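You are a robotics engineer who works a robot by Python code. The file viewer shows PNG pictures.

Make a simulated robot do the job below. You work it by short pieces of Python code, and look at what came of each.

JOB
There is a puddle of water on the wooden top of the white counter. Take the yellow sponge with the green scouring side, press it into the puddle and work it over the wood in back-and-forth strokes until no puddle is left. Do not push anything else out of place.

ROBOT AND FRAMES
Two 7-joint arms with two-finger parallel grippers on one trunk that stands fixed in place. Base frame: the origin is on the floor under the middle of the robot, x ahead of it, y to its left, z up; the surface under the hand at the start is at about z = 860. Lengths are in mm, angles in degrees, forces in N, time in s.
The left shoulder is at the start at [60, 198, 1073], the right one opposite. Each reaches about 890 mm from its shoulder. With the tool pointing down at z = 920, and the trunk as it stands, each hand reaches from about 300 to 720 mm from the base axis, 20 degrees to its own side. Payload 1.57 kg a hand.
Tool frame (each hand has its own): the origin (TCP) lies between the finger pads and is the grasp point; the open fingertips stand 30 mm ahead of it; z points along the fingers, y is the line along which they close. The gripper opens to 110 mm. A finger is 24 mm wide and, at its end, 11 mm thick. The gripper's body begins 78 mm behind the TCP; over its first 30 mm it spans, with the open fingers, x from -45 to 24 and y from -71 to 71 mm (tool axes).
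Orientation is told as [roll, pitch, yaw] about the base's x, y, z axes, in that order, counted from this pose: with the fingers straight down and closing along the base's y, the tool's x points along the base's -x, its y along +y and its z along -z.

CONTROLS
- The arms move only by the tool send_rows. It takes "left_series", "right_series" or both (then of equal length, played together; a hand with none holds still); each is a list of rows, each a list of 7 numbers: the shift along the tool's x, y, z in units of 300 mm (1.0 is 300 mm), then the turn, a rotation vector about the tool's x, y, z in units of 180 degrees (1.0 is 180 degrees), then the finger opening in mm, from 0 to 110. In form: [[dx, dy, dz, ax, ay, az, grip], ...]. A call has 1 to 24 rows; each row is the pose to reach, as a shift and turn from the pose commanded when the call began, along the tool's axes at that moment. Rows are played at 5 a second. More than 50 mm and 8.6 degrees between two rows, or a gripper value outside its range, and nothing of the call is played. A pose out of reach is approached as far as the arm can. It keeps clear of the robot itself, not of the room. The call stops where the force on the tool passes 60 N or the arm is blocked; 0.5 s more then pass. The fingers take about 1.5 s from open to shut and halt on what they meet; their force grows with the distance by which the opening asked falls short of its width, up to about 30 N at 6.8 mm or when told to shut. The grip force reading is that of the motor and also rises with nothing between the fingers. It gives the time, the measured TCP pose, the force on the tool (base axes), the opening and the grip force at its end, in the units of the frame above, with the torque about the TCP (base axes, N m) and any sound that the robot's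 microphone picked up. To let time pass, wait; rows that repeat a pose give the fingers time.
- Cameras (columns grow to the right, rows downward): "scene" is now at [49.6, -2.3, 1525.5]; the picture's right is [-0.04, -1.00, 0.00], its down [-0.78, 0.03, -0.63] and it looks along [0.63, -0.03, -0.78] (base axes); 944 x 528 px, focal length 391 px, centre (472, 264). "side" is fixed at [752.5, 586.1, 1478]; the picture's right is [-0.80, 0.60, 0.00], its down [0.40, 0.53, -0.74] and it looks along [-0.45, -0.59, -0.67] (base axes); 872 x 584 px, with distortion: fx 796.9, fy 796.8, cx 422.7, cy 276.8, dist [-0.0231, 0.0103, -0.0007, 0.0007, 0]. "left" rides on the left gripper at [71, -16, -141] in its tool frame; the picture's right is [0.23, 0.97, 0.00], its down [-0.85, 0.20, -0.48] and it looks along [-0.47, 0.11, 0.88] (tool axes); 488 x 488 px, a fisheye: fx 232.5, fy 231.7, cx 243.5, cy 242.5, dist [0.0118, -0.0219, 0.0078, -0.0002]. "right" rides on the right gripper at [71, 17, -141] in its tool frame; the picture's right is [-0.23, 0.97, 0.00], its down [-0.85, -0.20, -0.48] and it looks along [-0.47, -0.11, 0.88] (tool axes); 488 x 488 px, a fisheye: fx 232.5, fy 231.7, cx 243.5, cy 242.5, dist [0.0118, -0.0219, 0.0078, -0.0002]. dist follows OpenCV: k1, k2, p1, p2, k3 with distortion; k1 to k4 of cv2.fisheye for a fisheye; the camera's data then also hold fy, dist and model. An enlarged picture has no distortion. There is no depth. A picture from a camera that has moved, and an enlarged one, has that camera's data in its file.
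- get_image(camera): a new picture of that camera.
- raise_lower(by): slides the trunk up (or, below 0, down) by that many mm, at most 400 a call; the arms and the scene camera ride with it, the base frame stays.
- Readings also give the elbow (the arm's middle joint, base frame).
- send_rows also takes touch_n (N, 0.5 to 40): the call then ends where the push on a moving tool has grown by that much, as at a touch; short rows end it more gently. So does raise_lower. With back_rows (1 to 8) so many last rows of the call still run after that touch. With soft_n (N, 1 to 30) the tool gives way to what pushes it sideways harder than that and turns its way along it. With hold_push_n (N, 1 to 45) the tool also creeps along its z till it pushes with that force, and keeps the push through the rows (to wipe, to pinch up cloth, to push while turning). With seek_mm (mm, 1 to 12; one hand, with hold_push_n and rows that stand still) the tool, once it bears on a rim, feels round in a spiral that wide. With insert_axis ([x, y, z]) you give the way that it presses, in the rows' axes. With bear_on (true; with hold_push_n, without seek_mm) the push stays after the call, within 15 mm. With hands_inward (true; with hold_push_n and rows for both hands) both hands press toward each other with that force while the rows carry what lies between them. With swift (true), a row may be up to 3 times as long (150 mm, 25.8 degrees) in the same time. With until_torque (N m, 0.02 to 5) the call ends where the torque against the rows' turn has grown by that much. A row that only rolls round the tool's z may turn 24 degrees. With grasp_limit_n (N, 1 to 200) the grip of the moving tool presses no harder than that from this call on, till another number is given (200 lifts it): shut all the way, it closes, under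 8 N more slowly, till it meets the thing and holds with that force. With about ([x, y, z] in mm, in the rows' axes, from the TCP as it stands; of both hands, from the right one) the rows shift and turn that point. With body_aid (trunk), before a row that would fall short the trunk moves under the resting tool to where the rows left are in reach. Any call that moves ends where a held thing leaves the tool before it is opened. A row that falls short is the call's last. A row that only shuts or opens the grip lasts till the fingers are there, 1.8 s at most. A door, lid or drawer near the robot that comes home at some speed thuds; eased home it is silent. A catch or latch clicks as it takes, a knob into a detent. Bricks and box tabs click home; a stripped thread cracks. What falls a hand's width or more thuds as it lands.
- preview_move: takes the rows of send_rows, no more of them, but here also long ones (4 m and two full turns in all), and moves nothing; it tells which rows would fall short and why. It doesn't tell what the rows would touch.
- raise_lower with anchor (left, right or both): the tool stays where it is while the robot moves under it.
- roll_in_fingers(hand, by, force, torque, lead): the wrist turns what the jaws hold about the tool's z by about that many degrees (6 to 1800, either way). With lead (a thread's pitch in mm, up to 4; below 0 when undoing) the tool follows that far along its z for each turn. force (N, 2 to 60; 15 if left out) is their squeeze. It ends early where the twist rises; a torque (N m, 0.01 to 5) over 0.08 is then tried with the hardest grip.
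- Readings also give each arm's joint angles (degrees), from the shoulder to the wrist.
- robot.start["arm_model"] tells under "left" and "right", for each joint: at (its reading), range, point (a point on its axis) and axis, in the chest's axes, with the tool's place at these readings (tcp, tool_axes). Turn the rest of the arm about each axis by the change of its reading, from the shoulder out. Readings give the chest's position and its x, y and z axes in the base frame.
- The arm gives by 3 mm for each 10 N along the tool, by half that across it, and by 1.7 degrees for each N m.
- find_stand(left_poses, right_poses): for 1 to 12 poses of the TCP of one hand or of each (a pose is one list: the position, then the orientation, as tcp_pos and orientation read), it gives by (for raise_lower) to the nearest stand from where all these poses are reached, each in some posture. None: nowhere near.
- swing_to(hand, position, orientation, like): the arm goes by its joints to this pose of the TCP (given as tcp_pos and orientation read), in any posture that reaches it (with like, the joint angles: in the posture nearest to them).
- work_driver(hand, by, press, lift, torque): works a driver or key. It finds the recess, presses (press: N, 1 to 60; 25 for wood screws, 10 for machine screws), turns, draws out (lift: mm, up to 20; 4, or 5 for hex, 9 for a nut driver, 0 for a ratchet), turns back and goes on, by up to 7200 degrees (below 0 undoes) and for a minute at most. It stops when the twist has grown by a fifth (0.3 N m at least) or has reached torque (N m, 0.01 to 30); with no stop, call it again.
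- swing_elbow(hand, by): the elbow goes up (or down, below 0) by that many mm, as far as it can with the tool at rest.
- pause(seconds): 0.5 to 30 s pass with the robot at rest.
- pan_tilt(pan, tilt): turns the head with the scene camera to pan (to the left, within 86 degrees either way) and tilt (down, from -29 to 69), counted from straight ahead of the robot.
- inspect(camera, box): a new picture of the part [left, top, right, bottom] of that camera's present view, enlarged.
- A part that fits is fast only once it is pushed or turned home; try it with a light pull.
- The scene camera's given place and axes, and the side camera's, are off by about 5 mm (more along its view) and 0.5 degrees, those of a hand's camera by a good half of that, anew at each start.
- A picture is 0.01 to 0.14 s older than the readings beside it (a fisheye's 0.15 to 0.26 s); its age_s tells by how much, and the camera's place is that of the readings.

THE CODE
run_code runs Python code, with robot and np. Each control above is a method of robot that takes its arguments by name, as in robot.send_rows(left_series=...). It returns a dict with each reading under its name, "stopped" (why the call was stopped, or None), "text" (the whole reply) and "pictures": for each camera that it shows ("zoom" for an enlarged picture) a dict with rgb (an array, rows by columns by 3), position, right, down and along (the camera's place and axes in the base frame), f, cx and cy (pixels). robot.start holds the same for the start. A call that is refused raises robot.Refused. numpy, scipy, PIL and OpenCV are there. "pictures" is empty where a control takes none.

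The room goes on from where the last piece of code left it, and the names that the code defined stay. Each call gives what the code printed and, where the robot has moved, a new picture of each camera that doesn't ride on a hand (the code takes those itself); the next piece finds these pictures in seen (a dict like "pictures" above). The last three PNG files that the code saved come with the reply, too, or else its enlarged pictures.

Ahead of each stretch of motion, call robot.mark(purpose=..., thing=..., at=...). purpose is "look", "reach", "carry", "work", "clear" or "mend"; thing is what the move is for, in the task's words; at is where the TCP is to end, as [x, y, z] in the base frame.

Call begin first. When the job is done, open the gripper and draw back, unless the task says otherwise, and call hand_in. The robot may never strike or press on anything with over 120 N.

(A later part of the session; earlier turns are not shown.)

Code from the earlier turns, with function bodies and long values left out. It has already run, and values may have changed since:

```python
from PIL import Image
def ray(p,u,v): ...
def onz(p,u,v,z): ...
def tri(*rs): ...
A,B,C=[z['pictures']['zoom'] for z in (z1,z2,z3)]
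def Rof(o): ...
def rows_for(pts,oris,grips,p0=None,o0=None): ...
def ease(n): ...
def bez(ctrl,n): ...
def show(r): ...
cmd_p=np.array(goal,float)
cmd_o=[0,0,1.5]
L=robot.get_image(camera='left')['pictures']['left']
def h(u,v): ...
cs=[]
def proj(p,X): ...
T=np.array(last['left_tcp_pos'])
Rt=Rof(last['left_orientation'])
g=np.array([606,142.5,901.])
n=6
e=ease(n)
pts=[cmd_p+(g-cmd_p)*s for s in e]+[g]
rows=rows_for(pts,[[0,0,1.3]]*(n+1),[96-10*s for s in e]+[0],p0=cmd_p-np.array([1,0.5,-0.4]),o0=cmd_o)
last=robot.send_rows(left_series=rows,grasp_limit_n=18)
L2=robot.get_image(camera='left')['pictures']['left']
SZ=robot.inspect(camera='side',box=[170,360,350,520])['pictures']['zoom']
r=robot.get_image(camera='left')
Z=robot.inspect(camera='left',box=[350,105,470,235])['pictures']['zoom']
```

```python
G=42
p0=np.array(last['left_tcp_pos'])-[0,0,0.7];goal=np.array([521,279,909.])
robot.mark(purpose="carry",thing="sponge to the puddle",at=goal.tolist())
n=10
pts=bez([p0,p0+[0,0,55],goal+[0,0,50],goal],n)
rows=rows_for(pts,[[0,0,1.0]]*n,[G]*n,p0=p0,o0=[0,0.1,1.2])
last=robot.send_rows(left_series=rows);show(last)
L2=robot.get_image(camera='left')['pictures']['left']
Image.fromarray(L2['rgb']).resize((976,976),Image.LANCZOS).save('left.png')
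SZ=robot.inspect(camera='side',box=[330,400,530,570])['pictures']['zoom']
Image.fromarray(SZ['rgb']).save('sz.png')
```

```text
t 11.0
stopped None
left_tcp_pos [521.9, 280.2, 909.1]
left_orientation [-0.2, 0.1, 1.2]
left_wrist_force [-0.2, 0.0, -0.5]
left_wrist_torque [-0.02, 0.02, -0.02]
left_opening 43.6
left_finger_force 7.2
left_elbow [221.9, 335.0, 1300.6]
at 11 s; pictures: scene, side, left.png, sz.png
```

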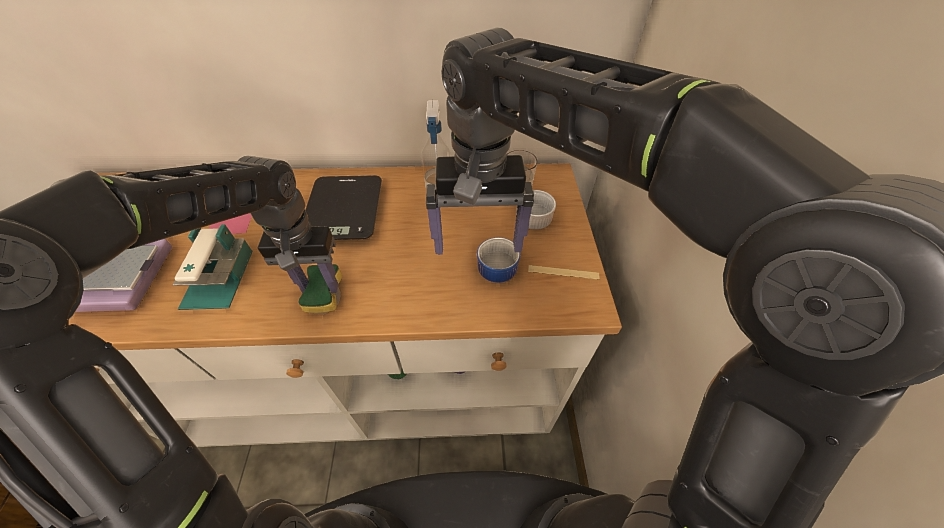

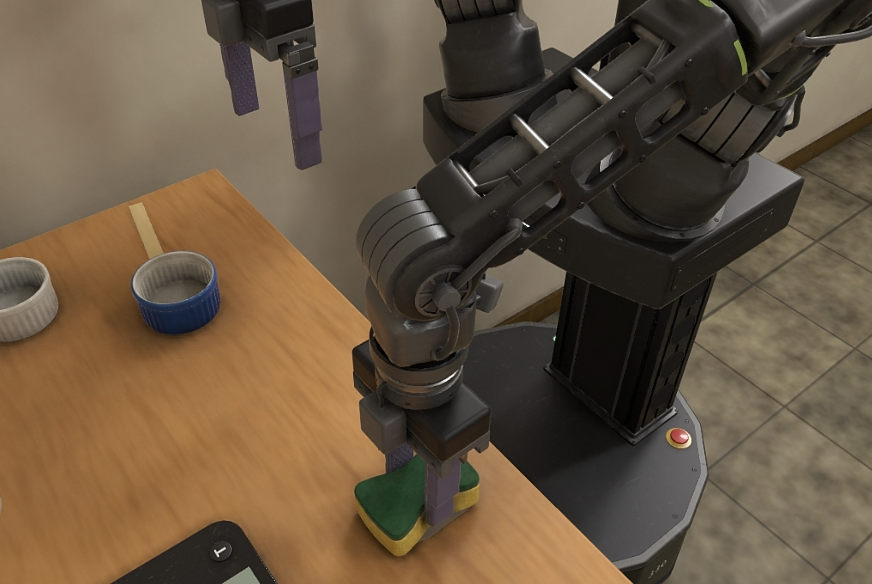

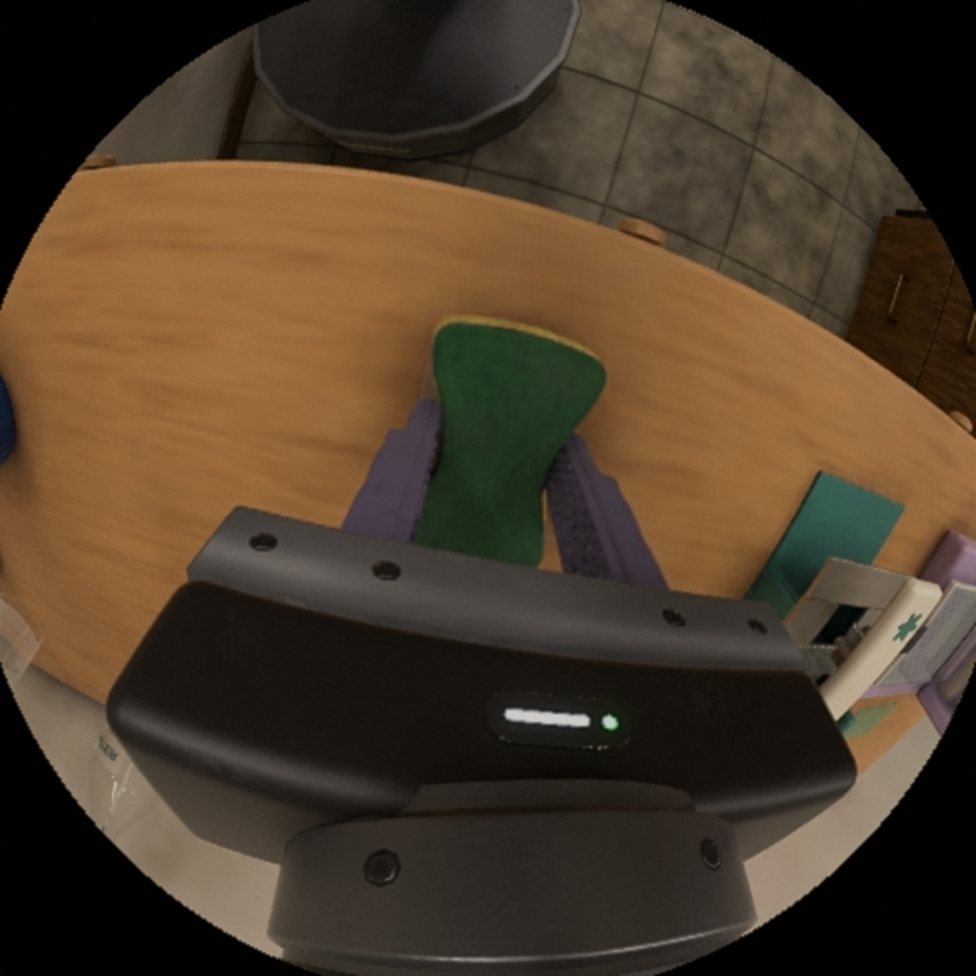

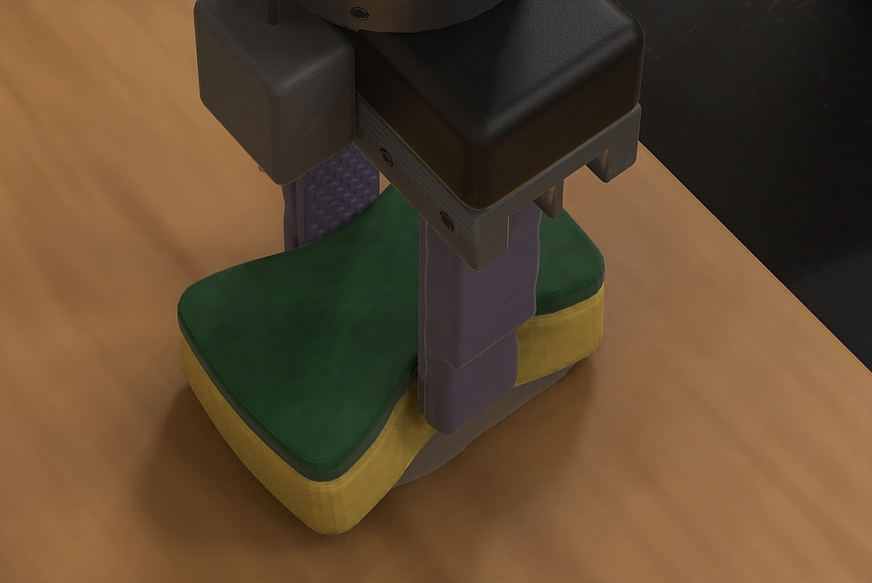

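```python
robot.mark(purpose="work",thing="press the sponge into the puddle",at=[521,279,899])
rows=[[0,0,d/300,0,0,0,G] for d in (2,4,5,5,5)]
last=robot.send_rows(left_series=rows,hold_push_n=5);show(last);print(last['text'][:300])
SZ=robot.inspect(camera='side',box=[330,400,530,570])['pictures']['zoom']
Image.fromarray(SZ['rgb']).save('sz.png')
```

```text
t 12.2
stopped None
left_tcp_pos [522.2, 279.8, 901.8]
left_orientation [-0.2, 0.0, 1.2]
left_wrist_force [-0.8, 0.3, 3.3]
left_wrist_torque [0.04, -0.02, -0.02]
left_opening 43.7
left_finger_force 8.1
left_elbow [222.5, 334.1, 1299.3]
t: 12.2
left_tcp_pos: [522.2, 279.8, 901.8]
left_orientation: [-0.2, 0.0, 1.2]
left_wrist_force: [-0.8, 0.3, 3.3]
left_mean force: [-0.16, 0.57, 3.63]
left_wrist_torque: [0.04, -0.02, -0.02]
left_opening: 43.7
left_finger_force: 8.1
left_joint angles: [21.4, 27.4, 18.7, 99.1, -34.2, 57.8, 15.6]
left
at 12 s; pictures: scene, side, sz.png
```

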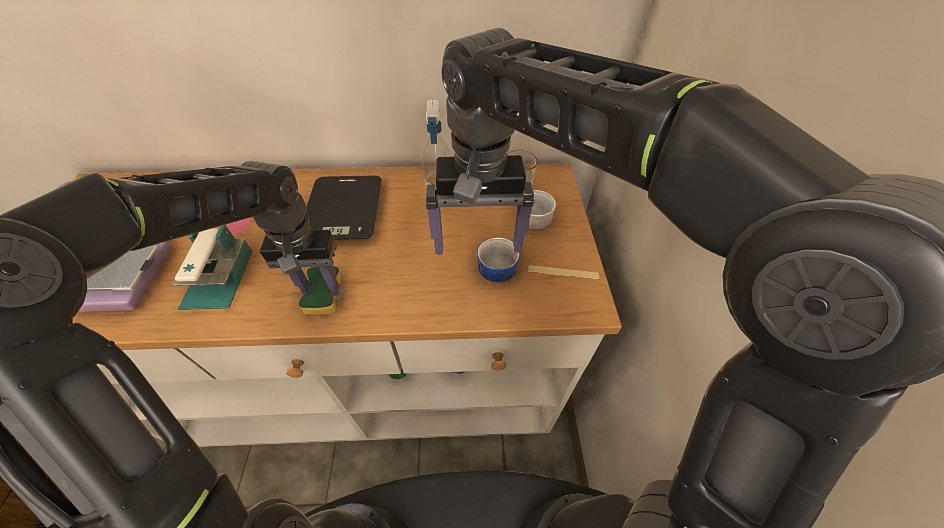

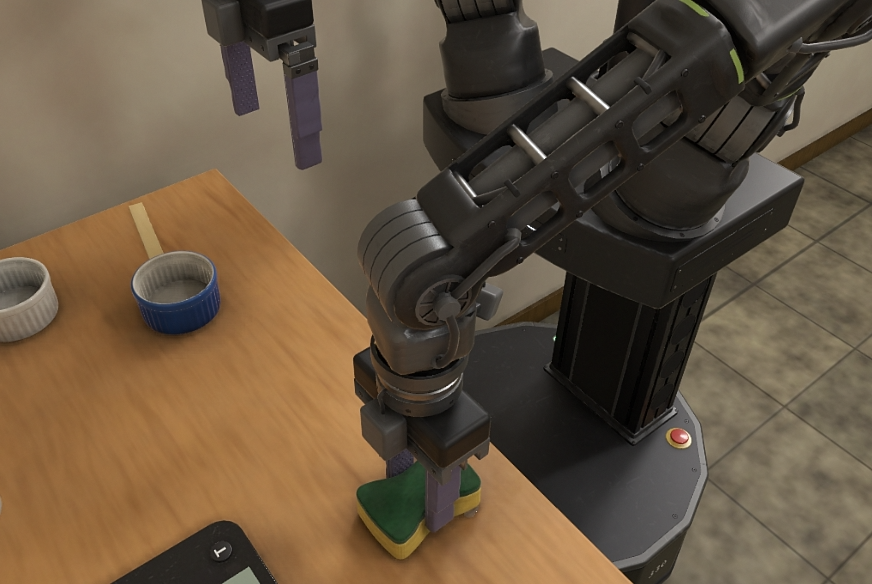

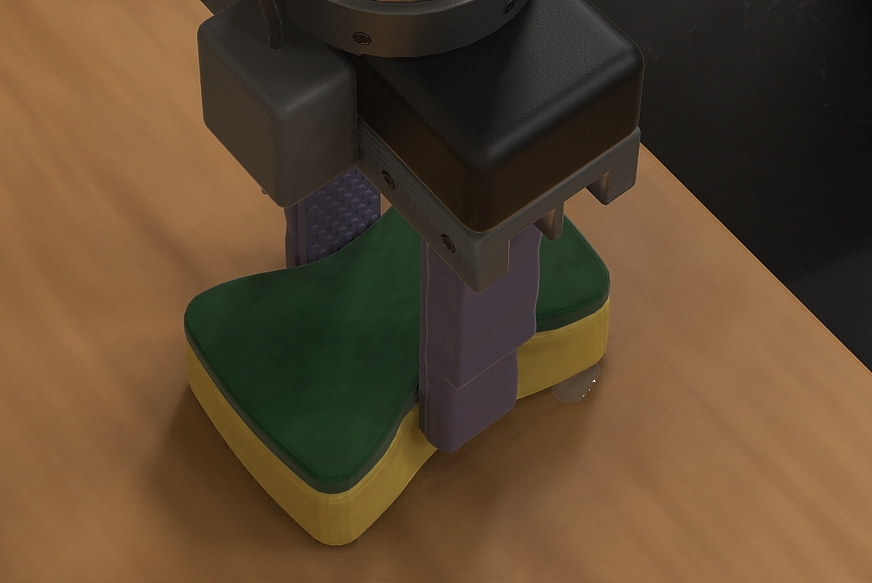

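```python
def strokes(wps,ns):
    p0=np.array(last['left_tcp_pos']);cur=p0.copy();pts=[]
    for w,n in zip(wps,ns):
        w=np.array([w[0],w[1],p0[2]])
        pts+=[cur+(w-cur)*s for s in ease(n)];cur=w
    o=last['left_orientation']
    return rows_for(pts,[o]*len(pts),[G]*len(pts))
rows=strokes([(512,332),(508,226),(512,334),(528,218)],[4,7,6,7])
robot.mark(purpose="work",thing="wipe the puddle with the sponge in back-and-forth strokes",at=[528,218,900])
last=robot.send_rows(left_series=rows,hold_push_n=5);show(last)
SZ=robot.inspect(camera='side',box=[300,390,560,584])['pictures']['zoom']
Image.fromarray(SZ['rgb']).save('sz.png')
L2=robot.get_image(camera='left')['pictures']['left']
Image.fromarray(L2['rgb']).resize((976,976),Image.LANCZOS).save('left.png')
```

```text
t 17.4
stopped None
left_tcp_pos [528.2, 220.5, 900.2]
left_orientation [0.3, -0.1, 1.1]
left_wrist_force [-1.3, 2.0, 4.3]
left_wrist_torque [0.12, 0.02, 0.0]
left_opening 43.7
left_finger_force 7.7
left_elbow [240.3, 313.0, 1297.6]
at 17 s; pictures: scene, side, sz.png, left.png
```

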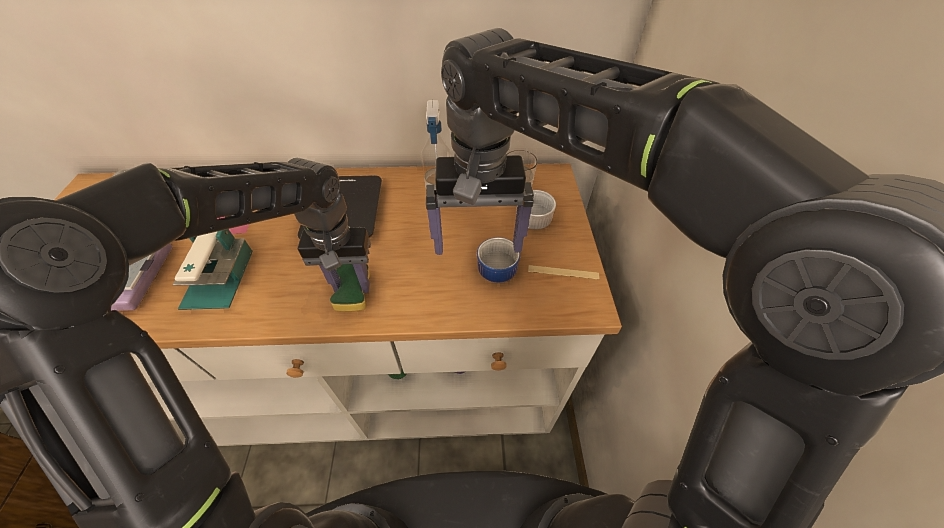

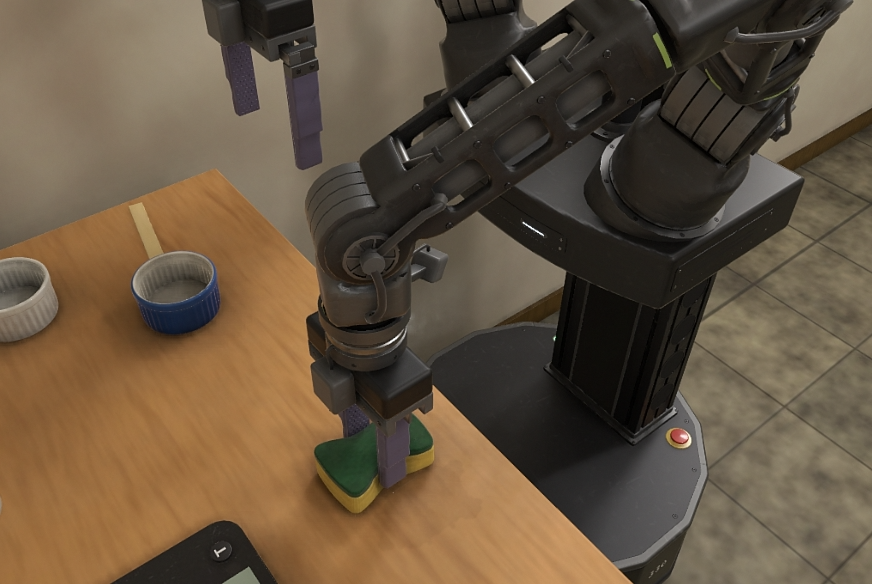

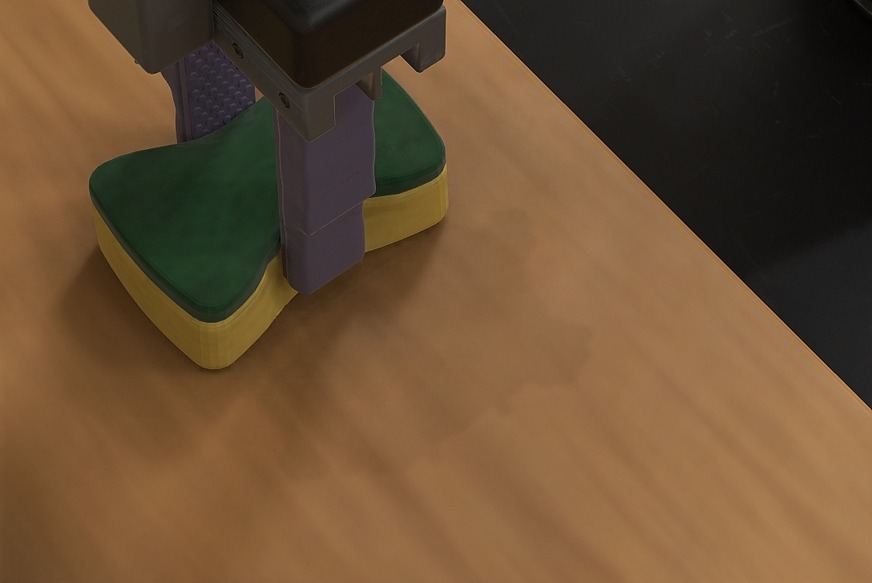

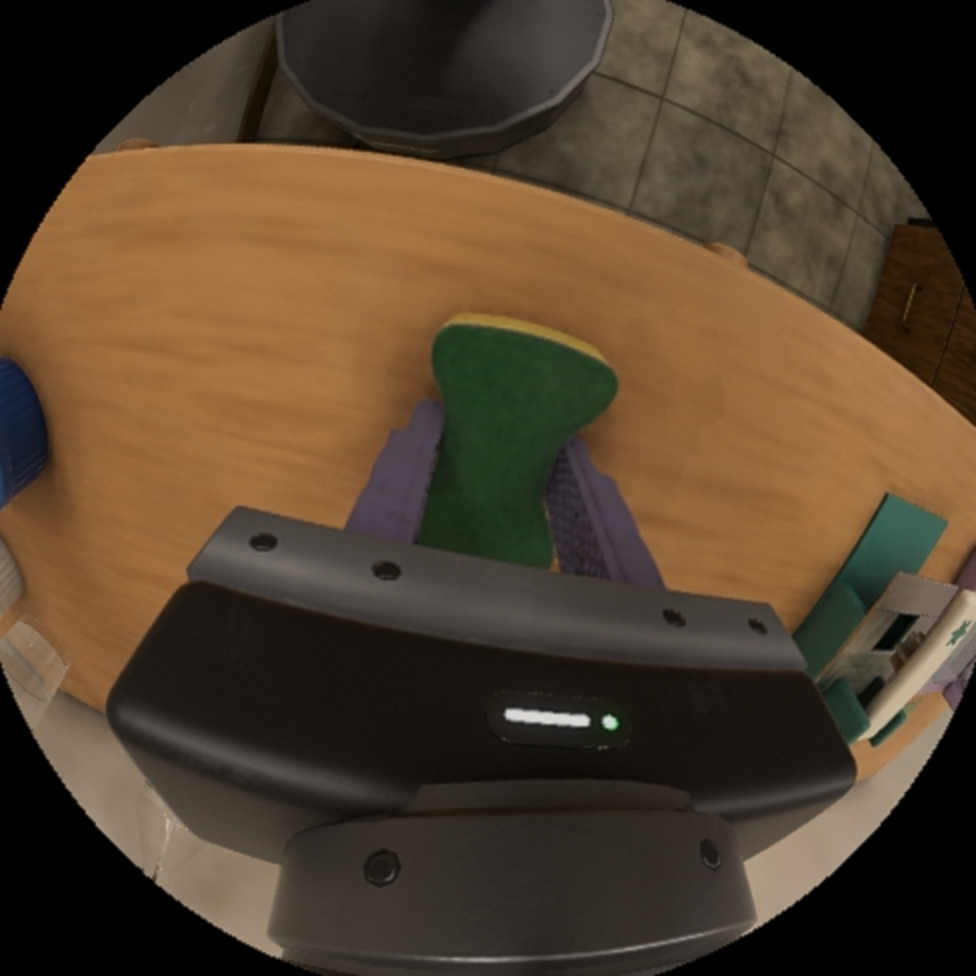

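```python
before=SZ['rgb'].copy()
rows=strokes([(542,328),(536,226),(506,328),(512,216)],[6,6,6,6])
robot.mark(purpose="work",thing="wipe the puddle with the sponge in back-and-forth strokes",at=[512,216,900])
last=robot.send_rows(left_series=rows,hold_push_n=5);show(last)
SZ=robot.inspect(camera='side',box=[300,390,560,584])['pictures']['zoom']
Image.fromarray(SZ['rgb']).save('sz.png')
L2=robot.get_image(camera='left')['pictures']['left']
Image.fromarray(L2['rgb']).resize((976,976),Image.LANCZOS).save('left.png')
Z=robot.inspect(camera='scene',box=[250,235,410,345])['pictures']['zoom'];Image.fromarray(Z['rgb']).save('z.png')
```

```text
t 22.6
stopped None
left_tcp_pos [511.5, 216.3, 897.0]
left_orientation [0.3, -0.1, 1.2]
left_wrist_force [-0.7, 3.1, 5.1]
left_wrist_torque [0.13, 0.0, 0.01]
left_opening 43.7
left_finger_force 7.4
left_elbow [232.3, 304.8, 1307.1]
at 23 s; pictures: scene, side, sz.png, left.png, z.png
```

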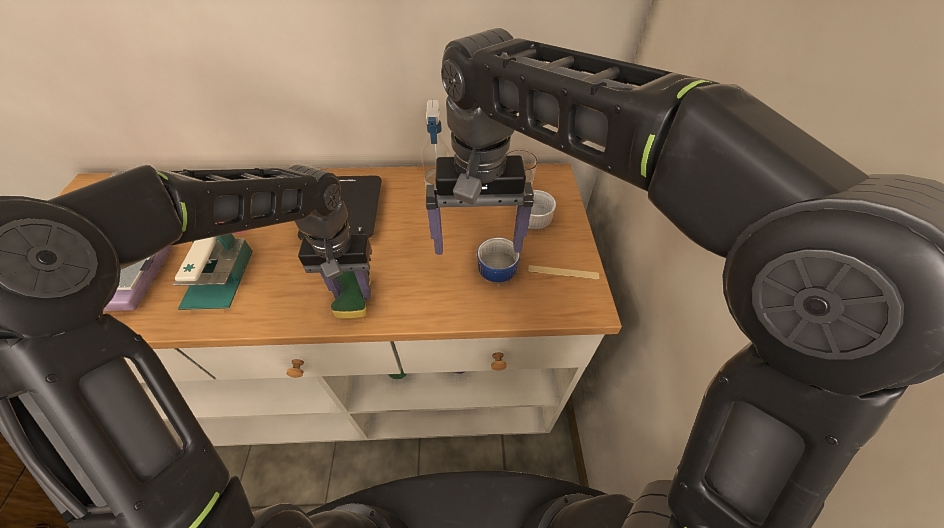

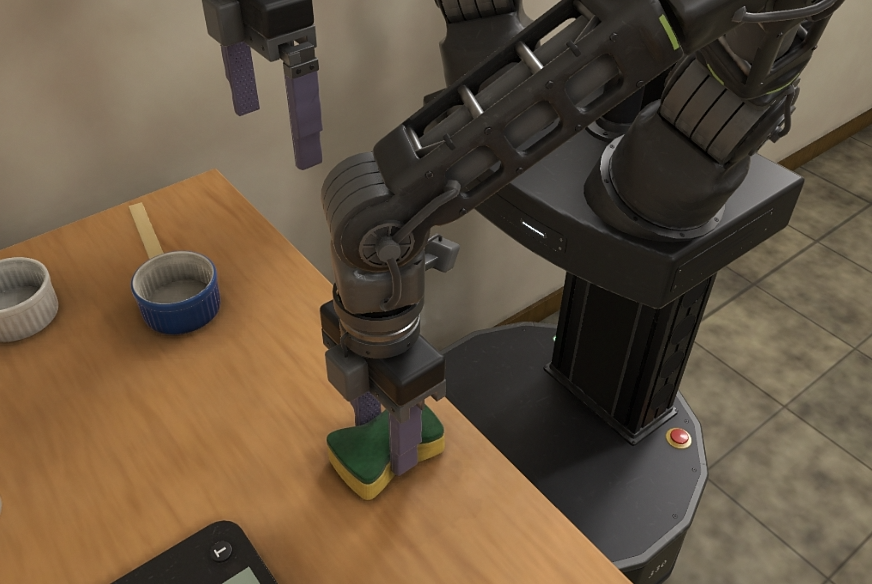

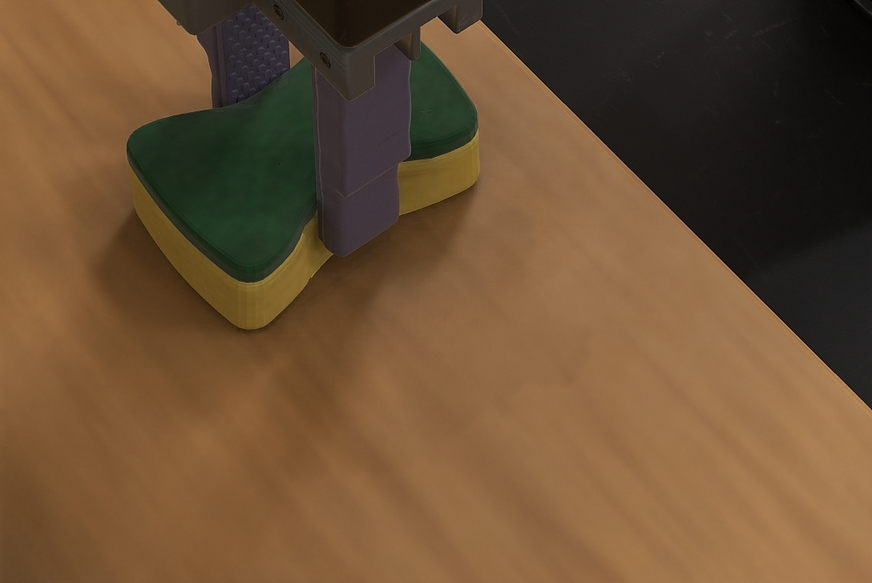

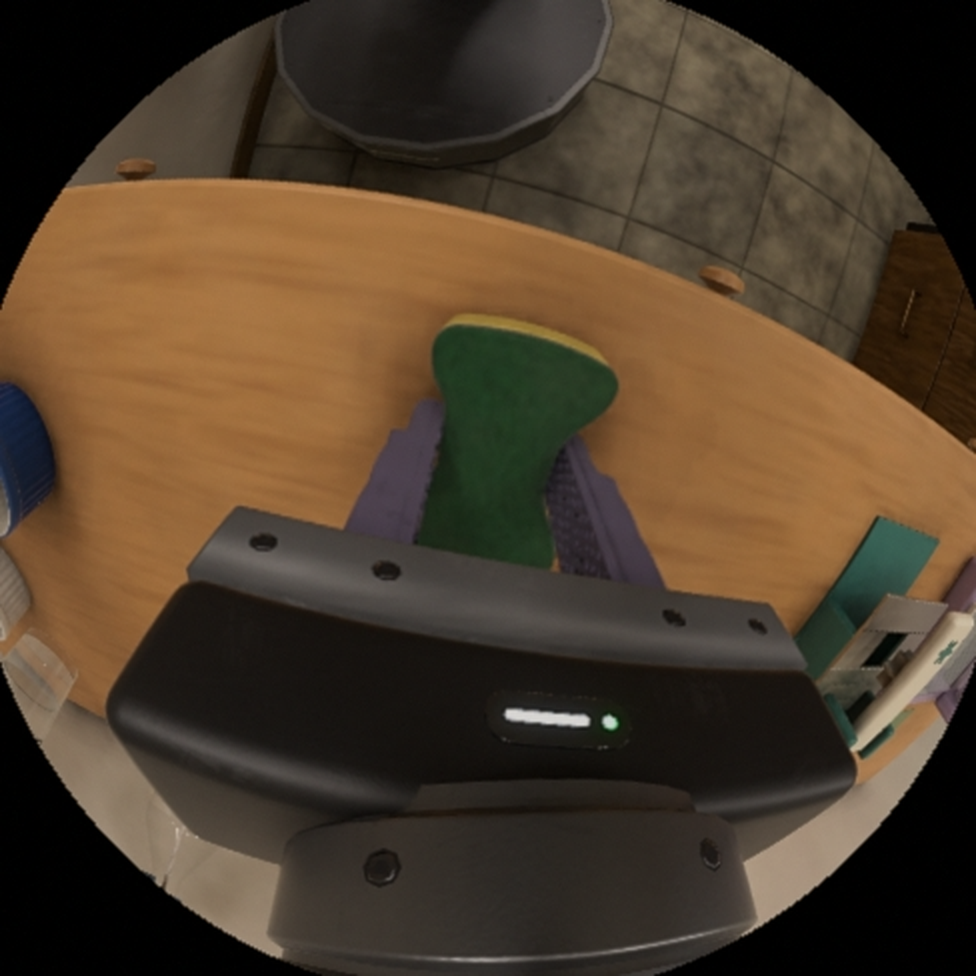

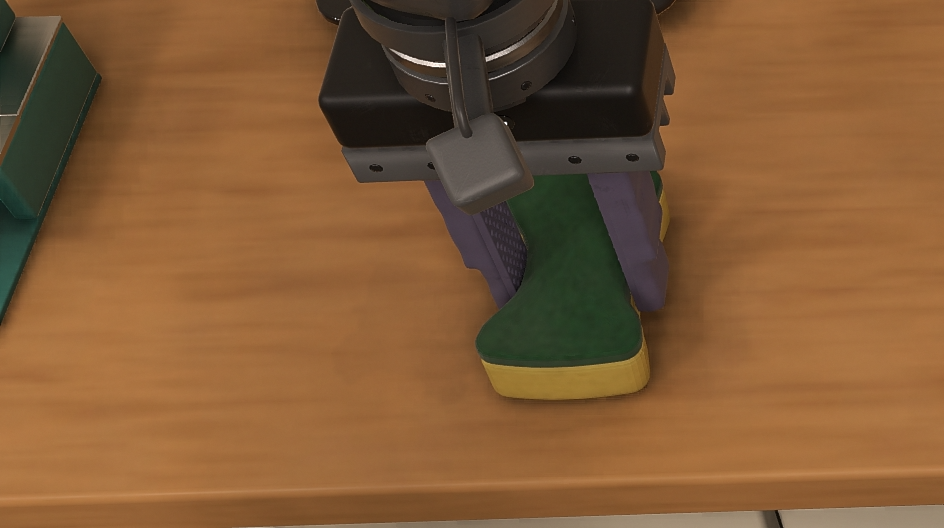

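```python
p0=np.array(last['left_tcp_pos'])-[0,0.7,1.5];goal=np.array([605,142,902.])
robot.mark(purpose="carry",thing="sponge back to its place",at=goal.tolist())
n=10
pts=bez([p0,p0+[0,0,50],goal+[0,0,50],goal],n)
rows=rows_for(pts,[[0,0,1.2]]*n,[G]*n,p0=p0,o0=[0.1,-0.1,1.2])
last=robot.send_rows(left_series=rows);show(last)
SZ=robot.inspect(camera='side',box=[180,350,540,584])['pictures']['zoom']
Image.fromarray(SZ['rgb']).save('sz.png')
L2=robot.get_image(camera='left')['pictures']['left']
Image.fromarray(L2['rgb']).resize((976,976),Image.LANCZOS).save('left.png')
Z=robot.inspect(camera='scene',box=[280,215,440,335])['pictures']['zoom'];Image.fromarray(Z['rgb']).save('z.png')
```

```text
t 24.9
stopped None
left_tcp_pos [606.0, 139.9, 903.8]
left_orientation [-0.2, -0.2, 1.1]
left_wrist_force [-0.4, 0.2, 2.4]
left_wrist_torque [0.0, -0.05, 0.0]
left_opening 43.6
left_finger_force 7.0
left_elbow [307.5, 257.4, 1252.9]
at 25 s; pictures: scene, side, sz.png, left.png, z.png
```

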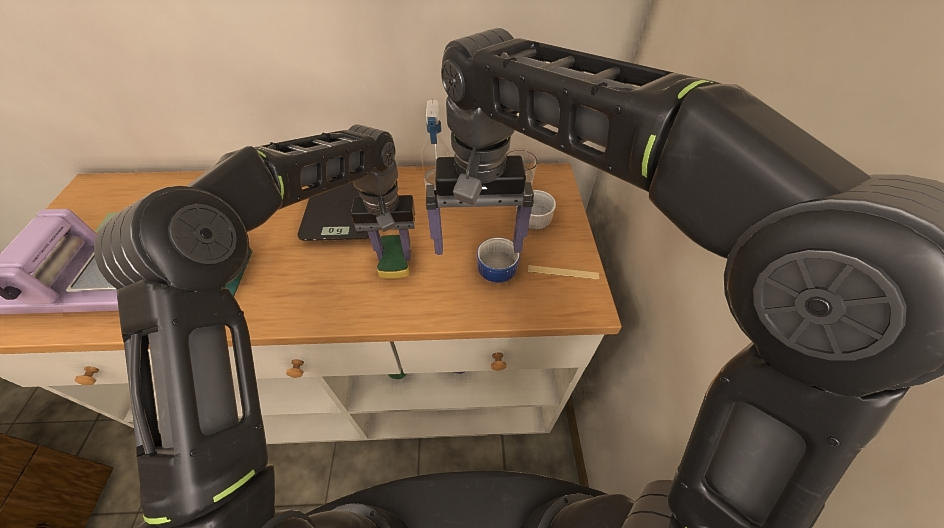

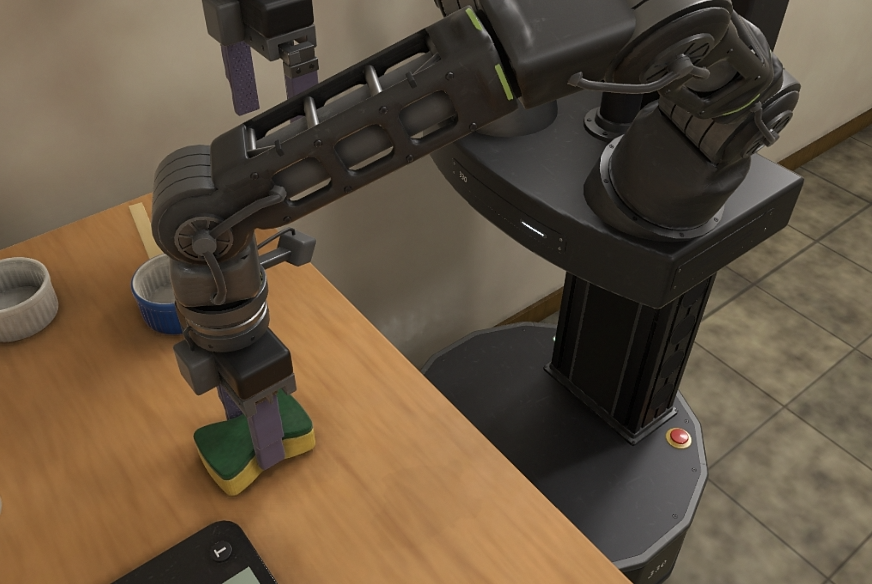

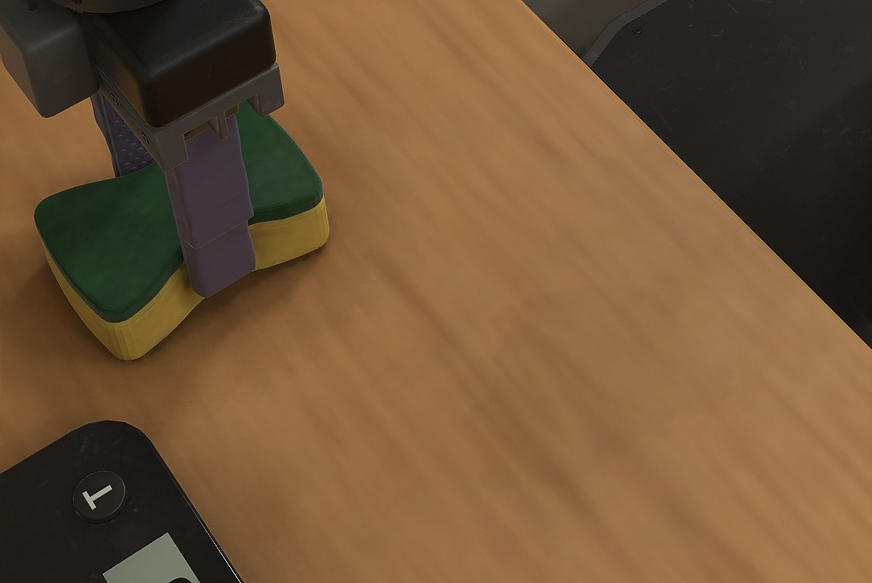

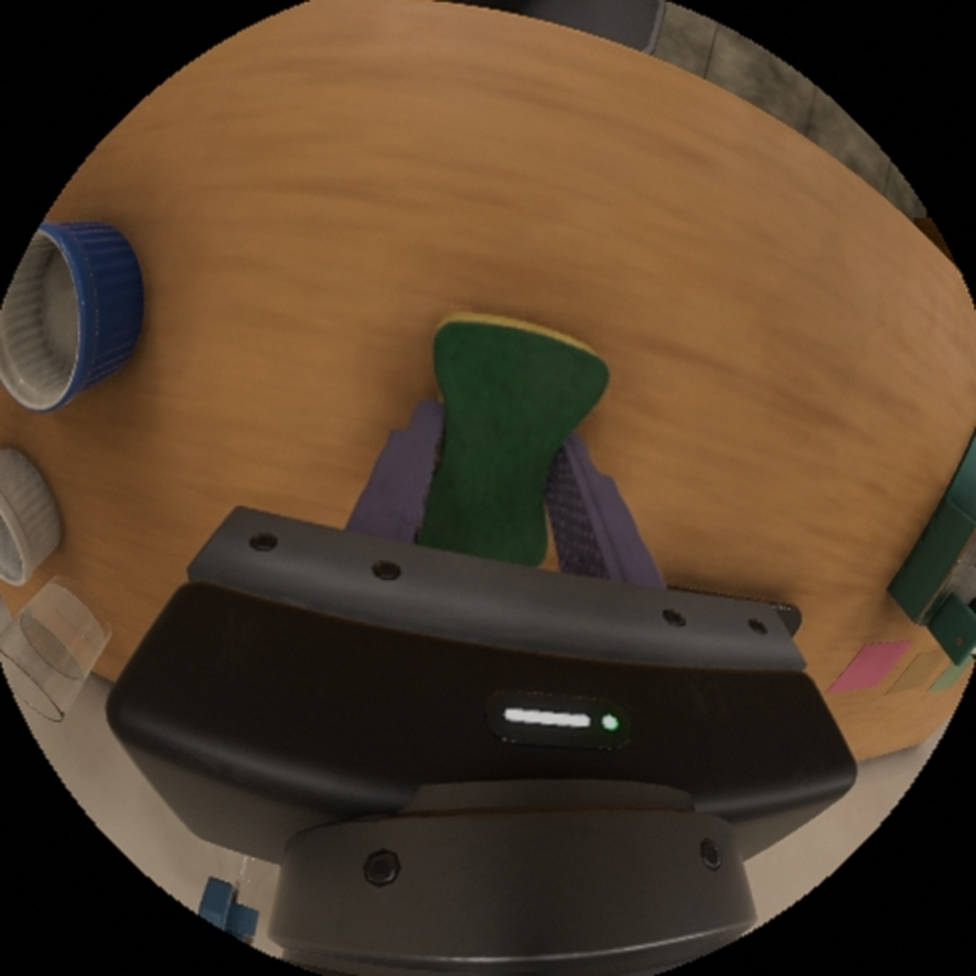

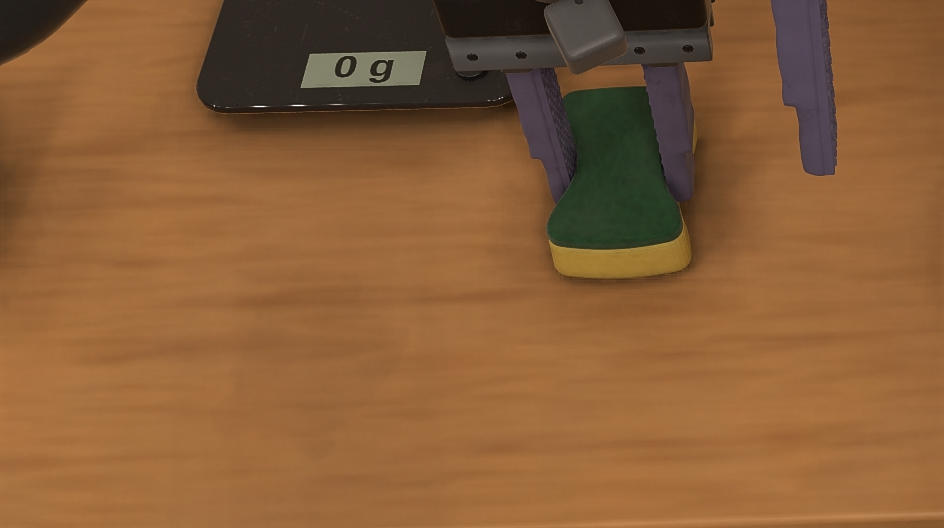

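```python
p0=np.array(last['left_tcp_pos'])-[0,0,0.7];goal=np.array([545,205,1040.])
robot.mark(purpose="clear",thing="sponge",at=goal.tolist())
n=8
pts=[p0]+list(bez([p0,p0+[0,0,60],p0+[0,0,115],goal],n))
rows=rows_for(pts,[[0,0,1.2]]*(n+1),[88]+list(88+22*ease(n)),p0=p0,o0=[0,0,1.2])
last=robot.send_rows(left_series=rows);show(last)
SZ=robot.inspect(camera='side',box=[180,350,540,584])['pictures']['zoom']
Image.fromarray(SZ['rgb']).save('sz.png')
L2=robot.get_image(camera='left')['pictures']['left']
Image.fromarray(L2['rgb']).resize((976,976),Image.LANCZOS).save('left.png')
Z=robot.inspect(camera='scene',box=[280,215,440,335])['pictures']['zoom'];Image.fromarray(Z['rgb']).save('z.png')
```

```text
t 28.1
stopped None
left_tcp_pos [543.6, 205.6, 1039.4]
left_orientation [0.2, -0.1, 1.1]
left_wrist_force [-0.4, 0.7, -0.7]
left_wrist_torque [0.03, -0.01, -0.02]
left_opening 110.1
left_finger_force 0.0
left_elbow [220.6, 291.8, 1323.9]
at 28 s; pictures: scene, side, sz.png, left.png, z.png
```

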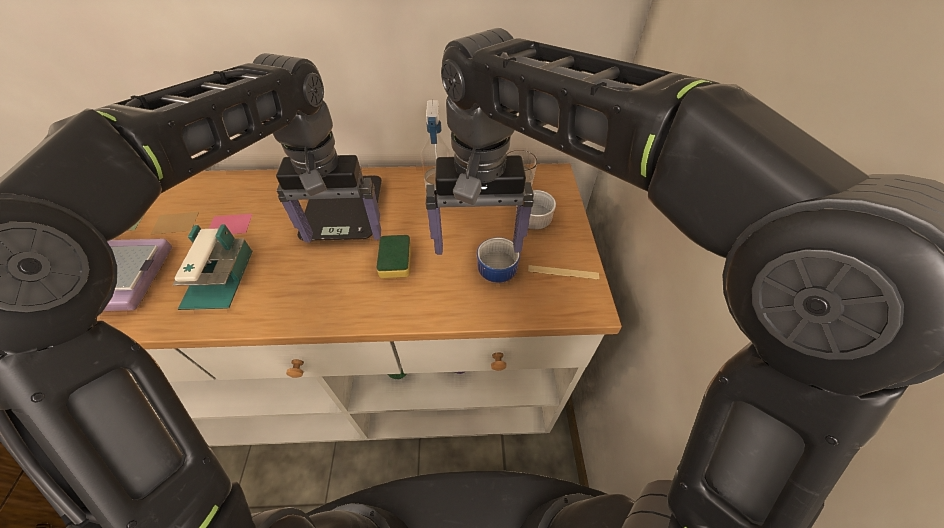

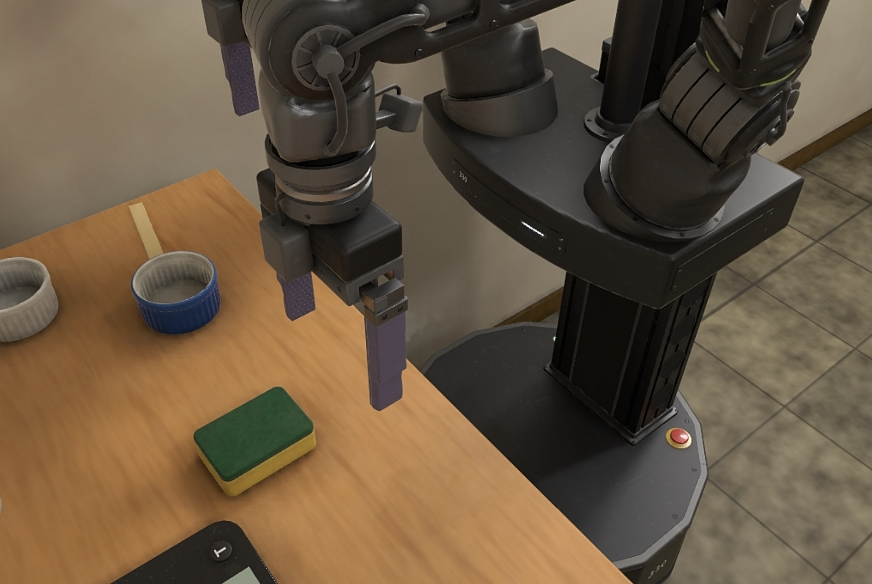

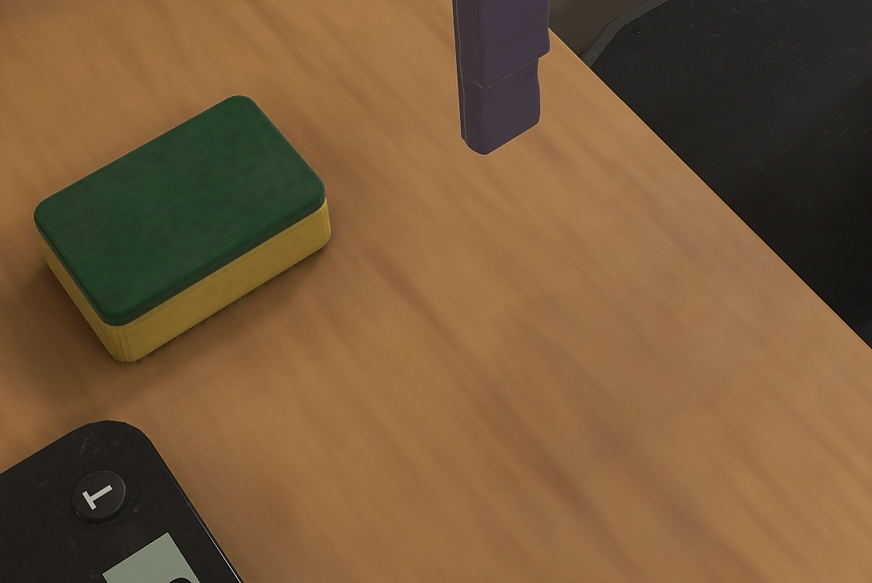

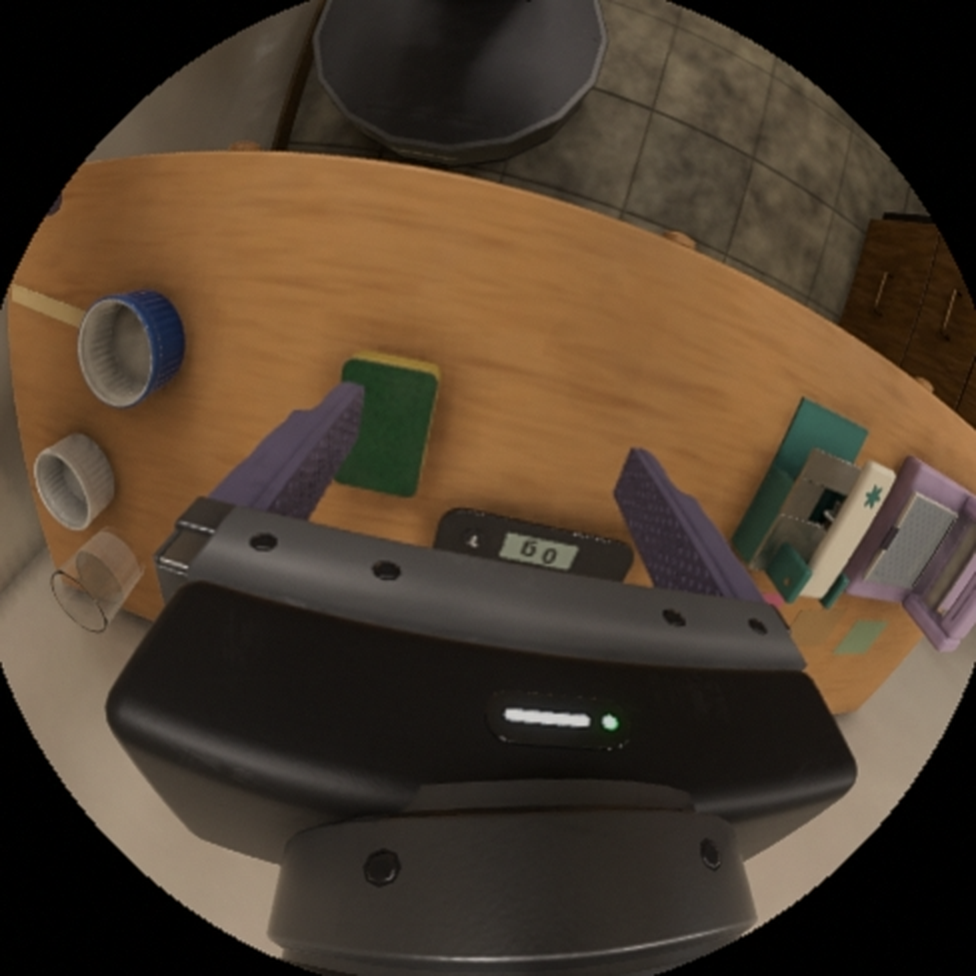

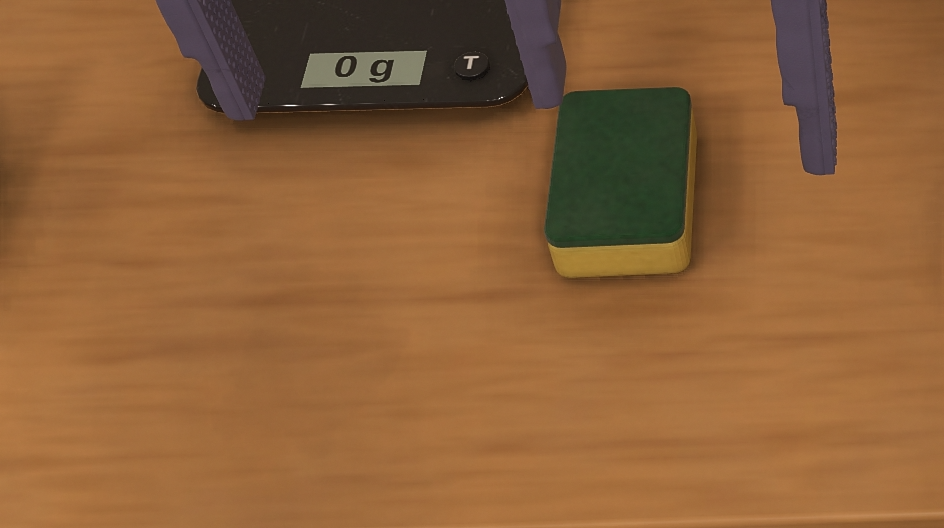

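Request:
hand_in()

```text
Handed in.
```

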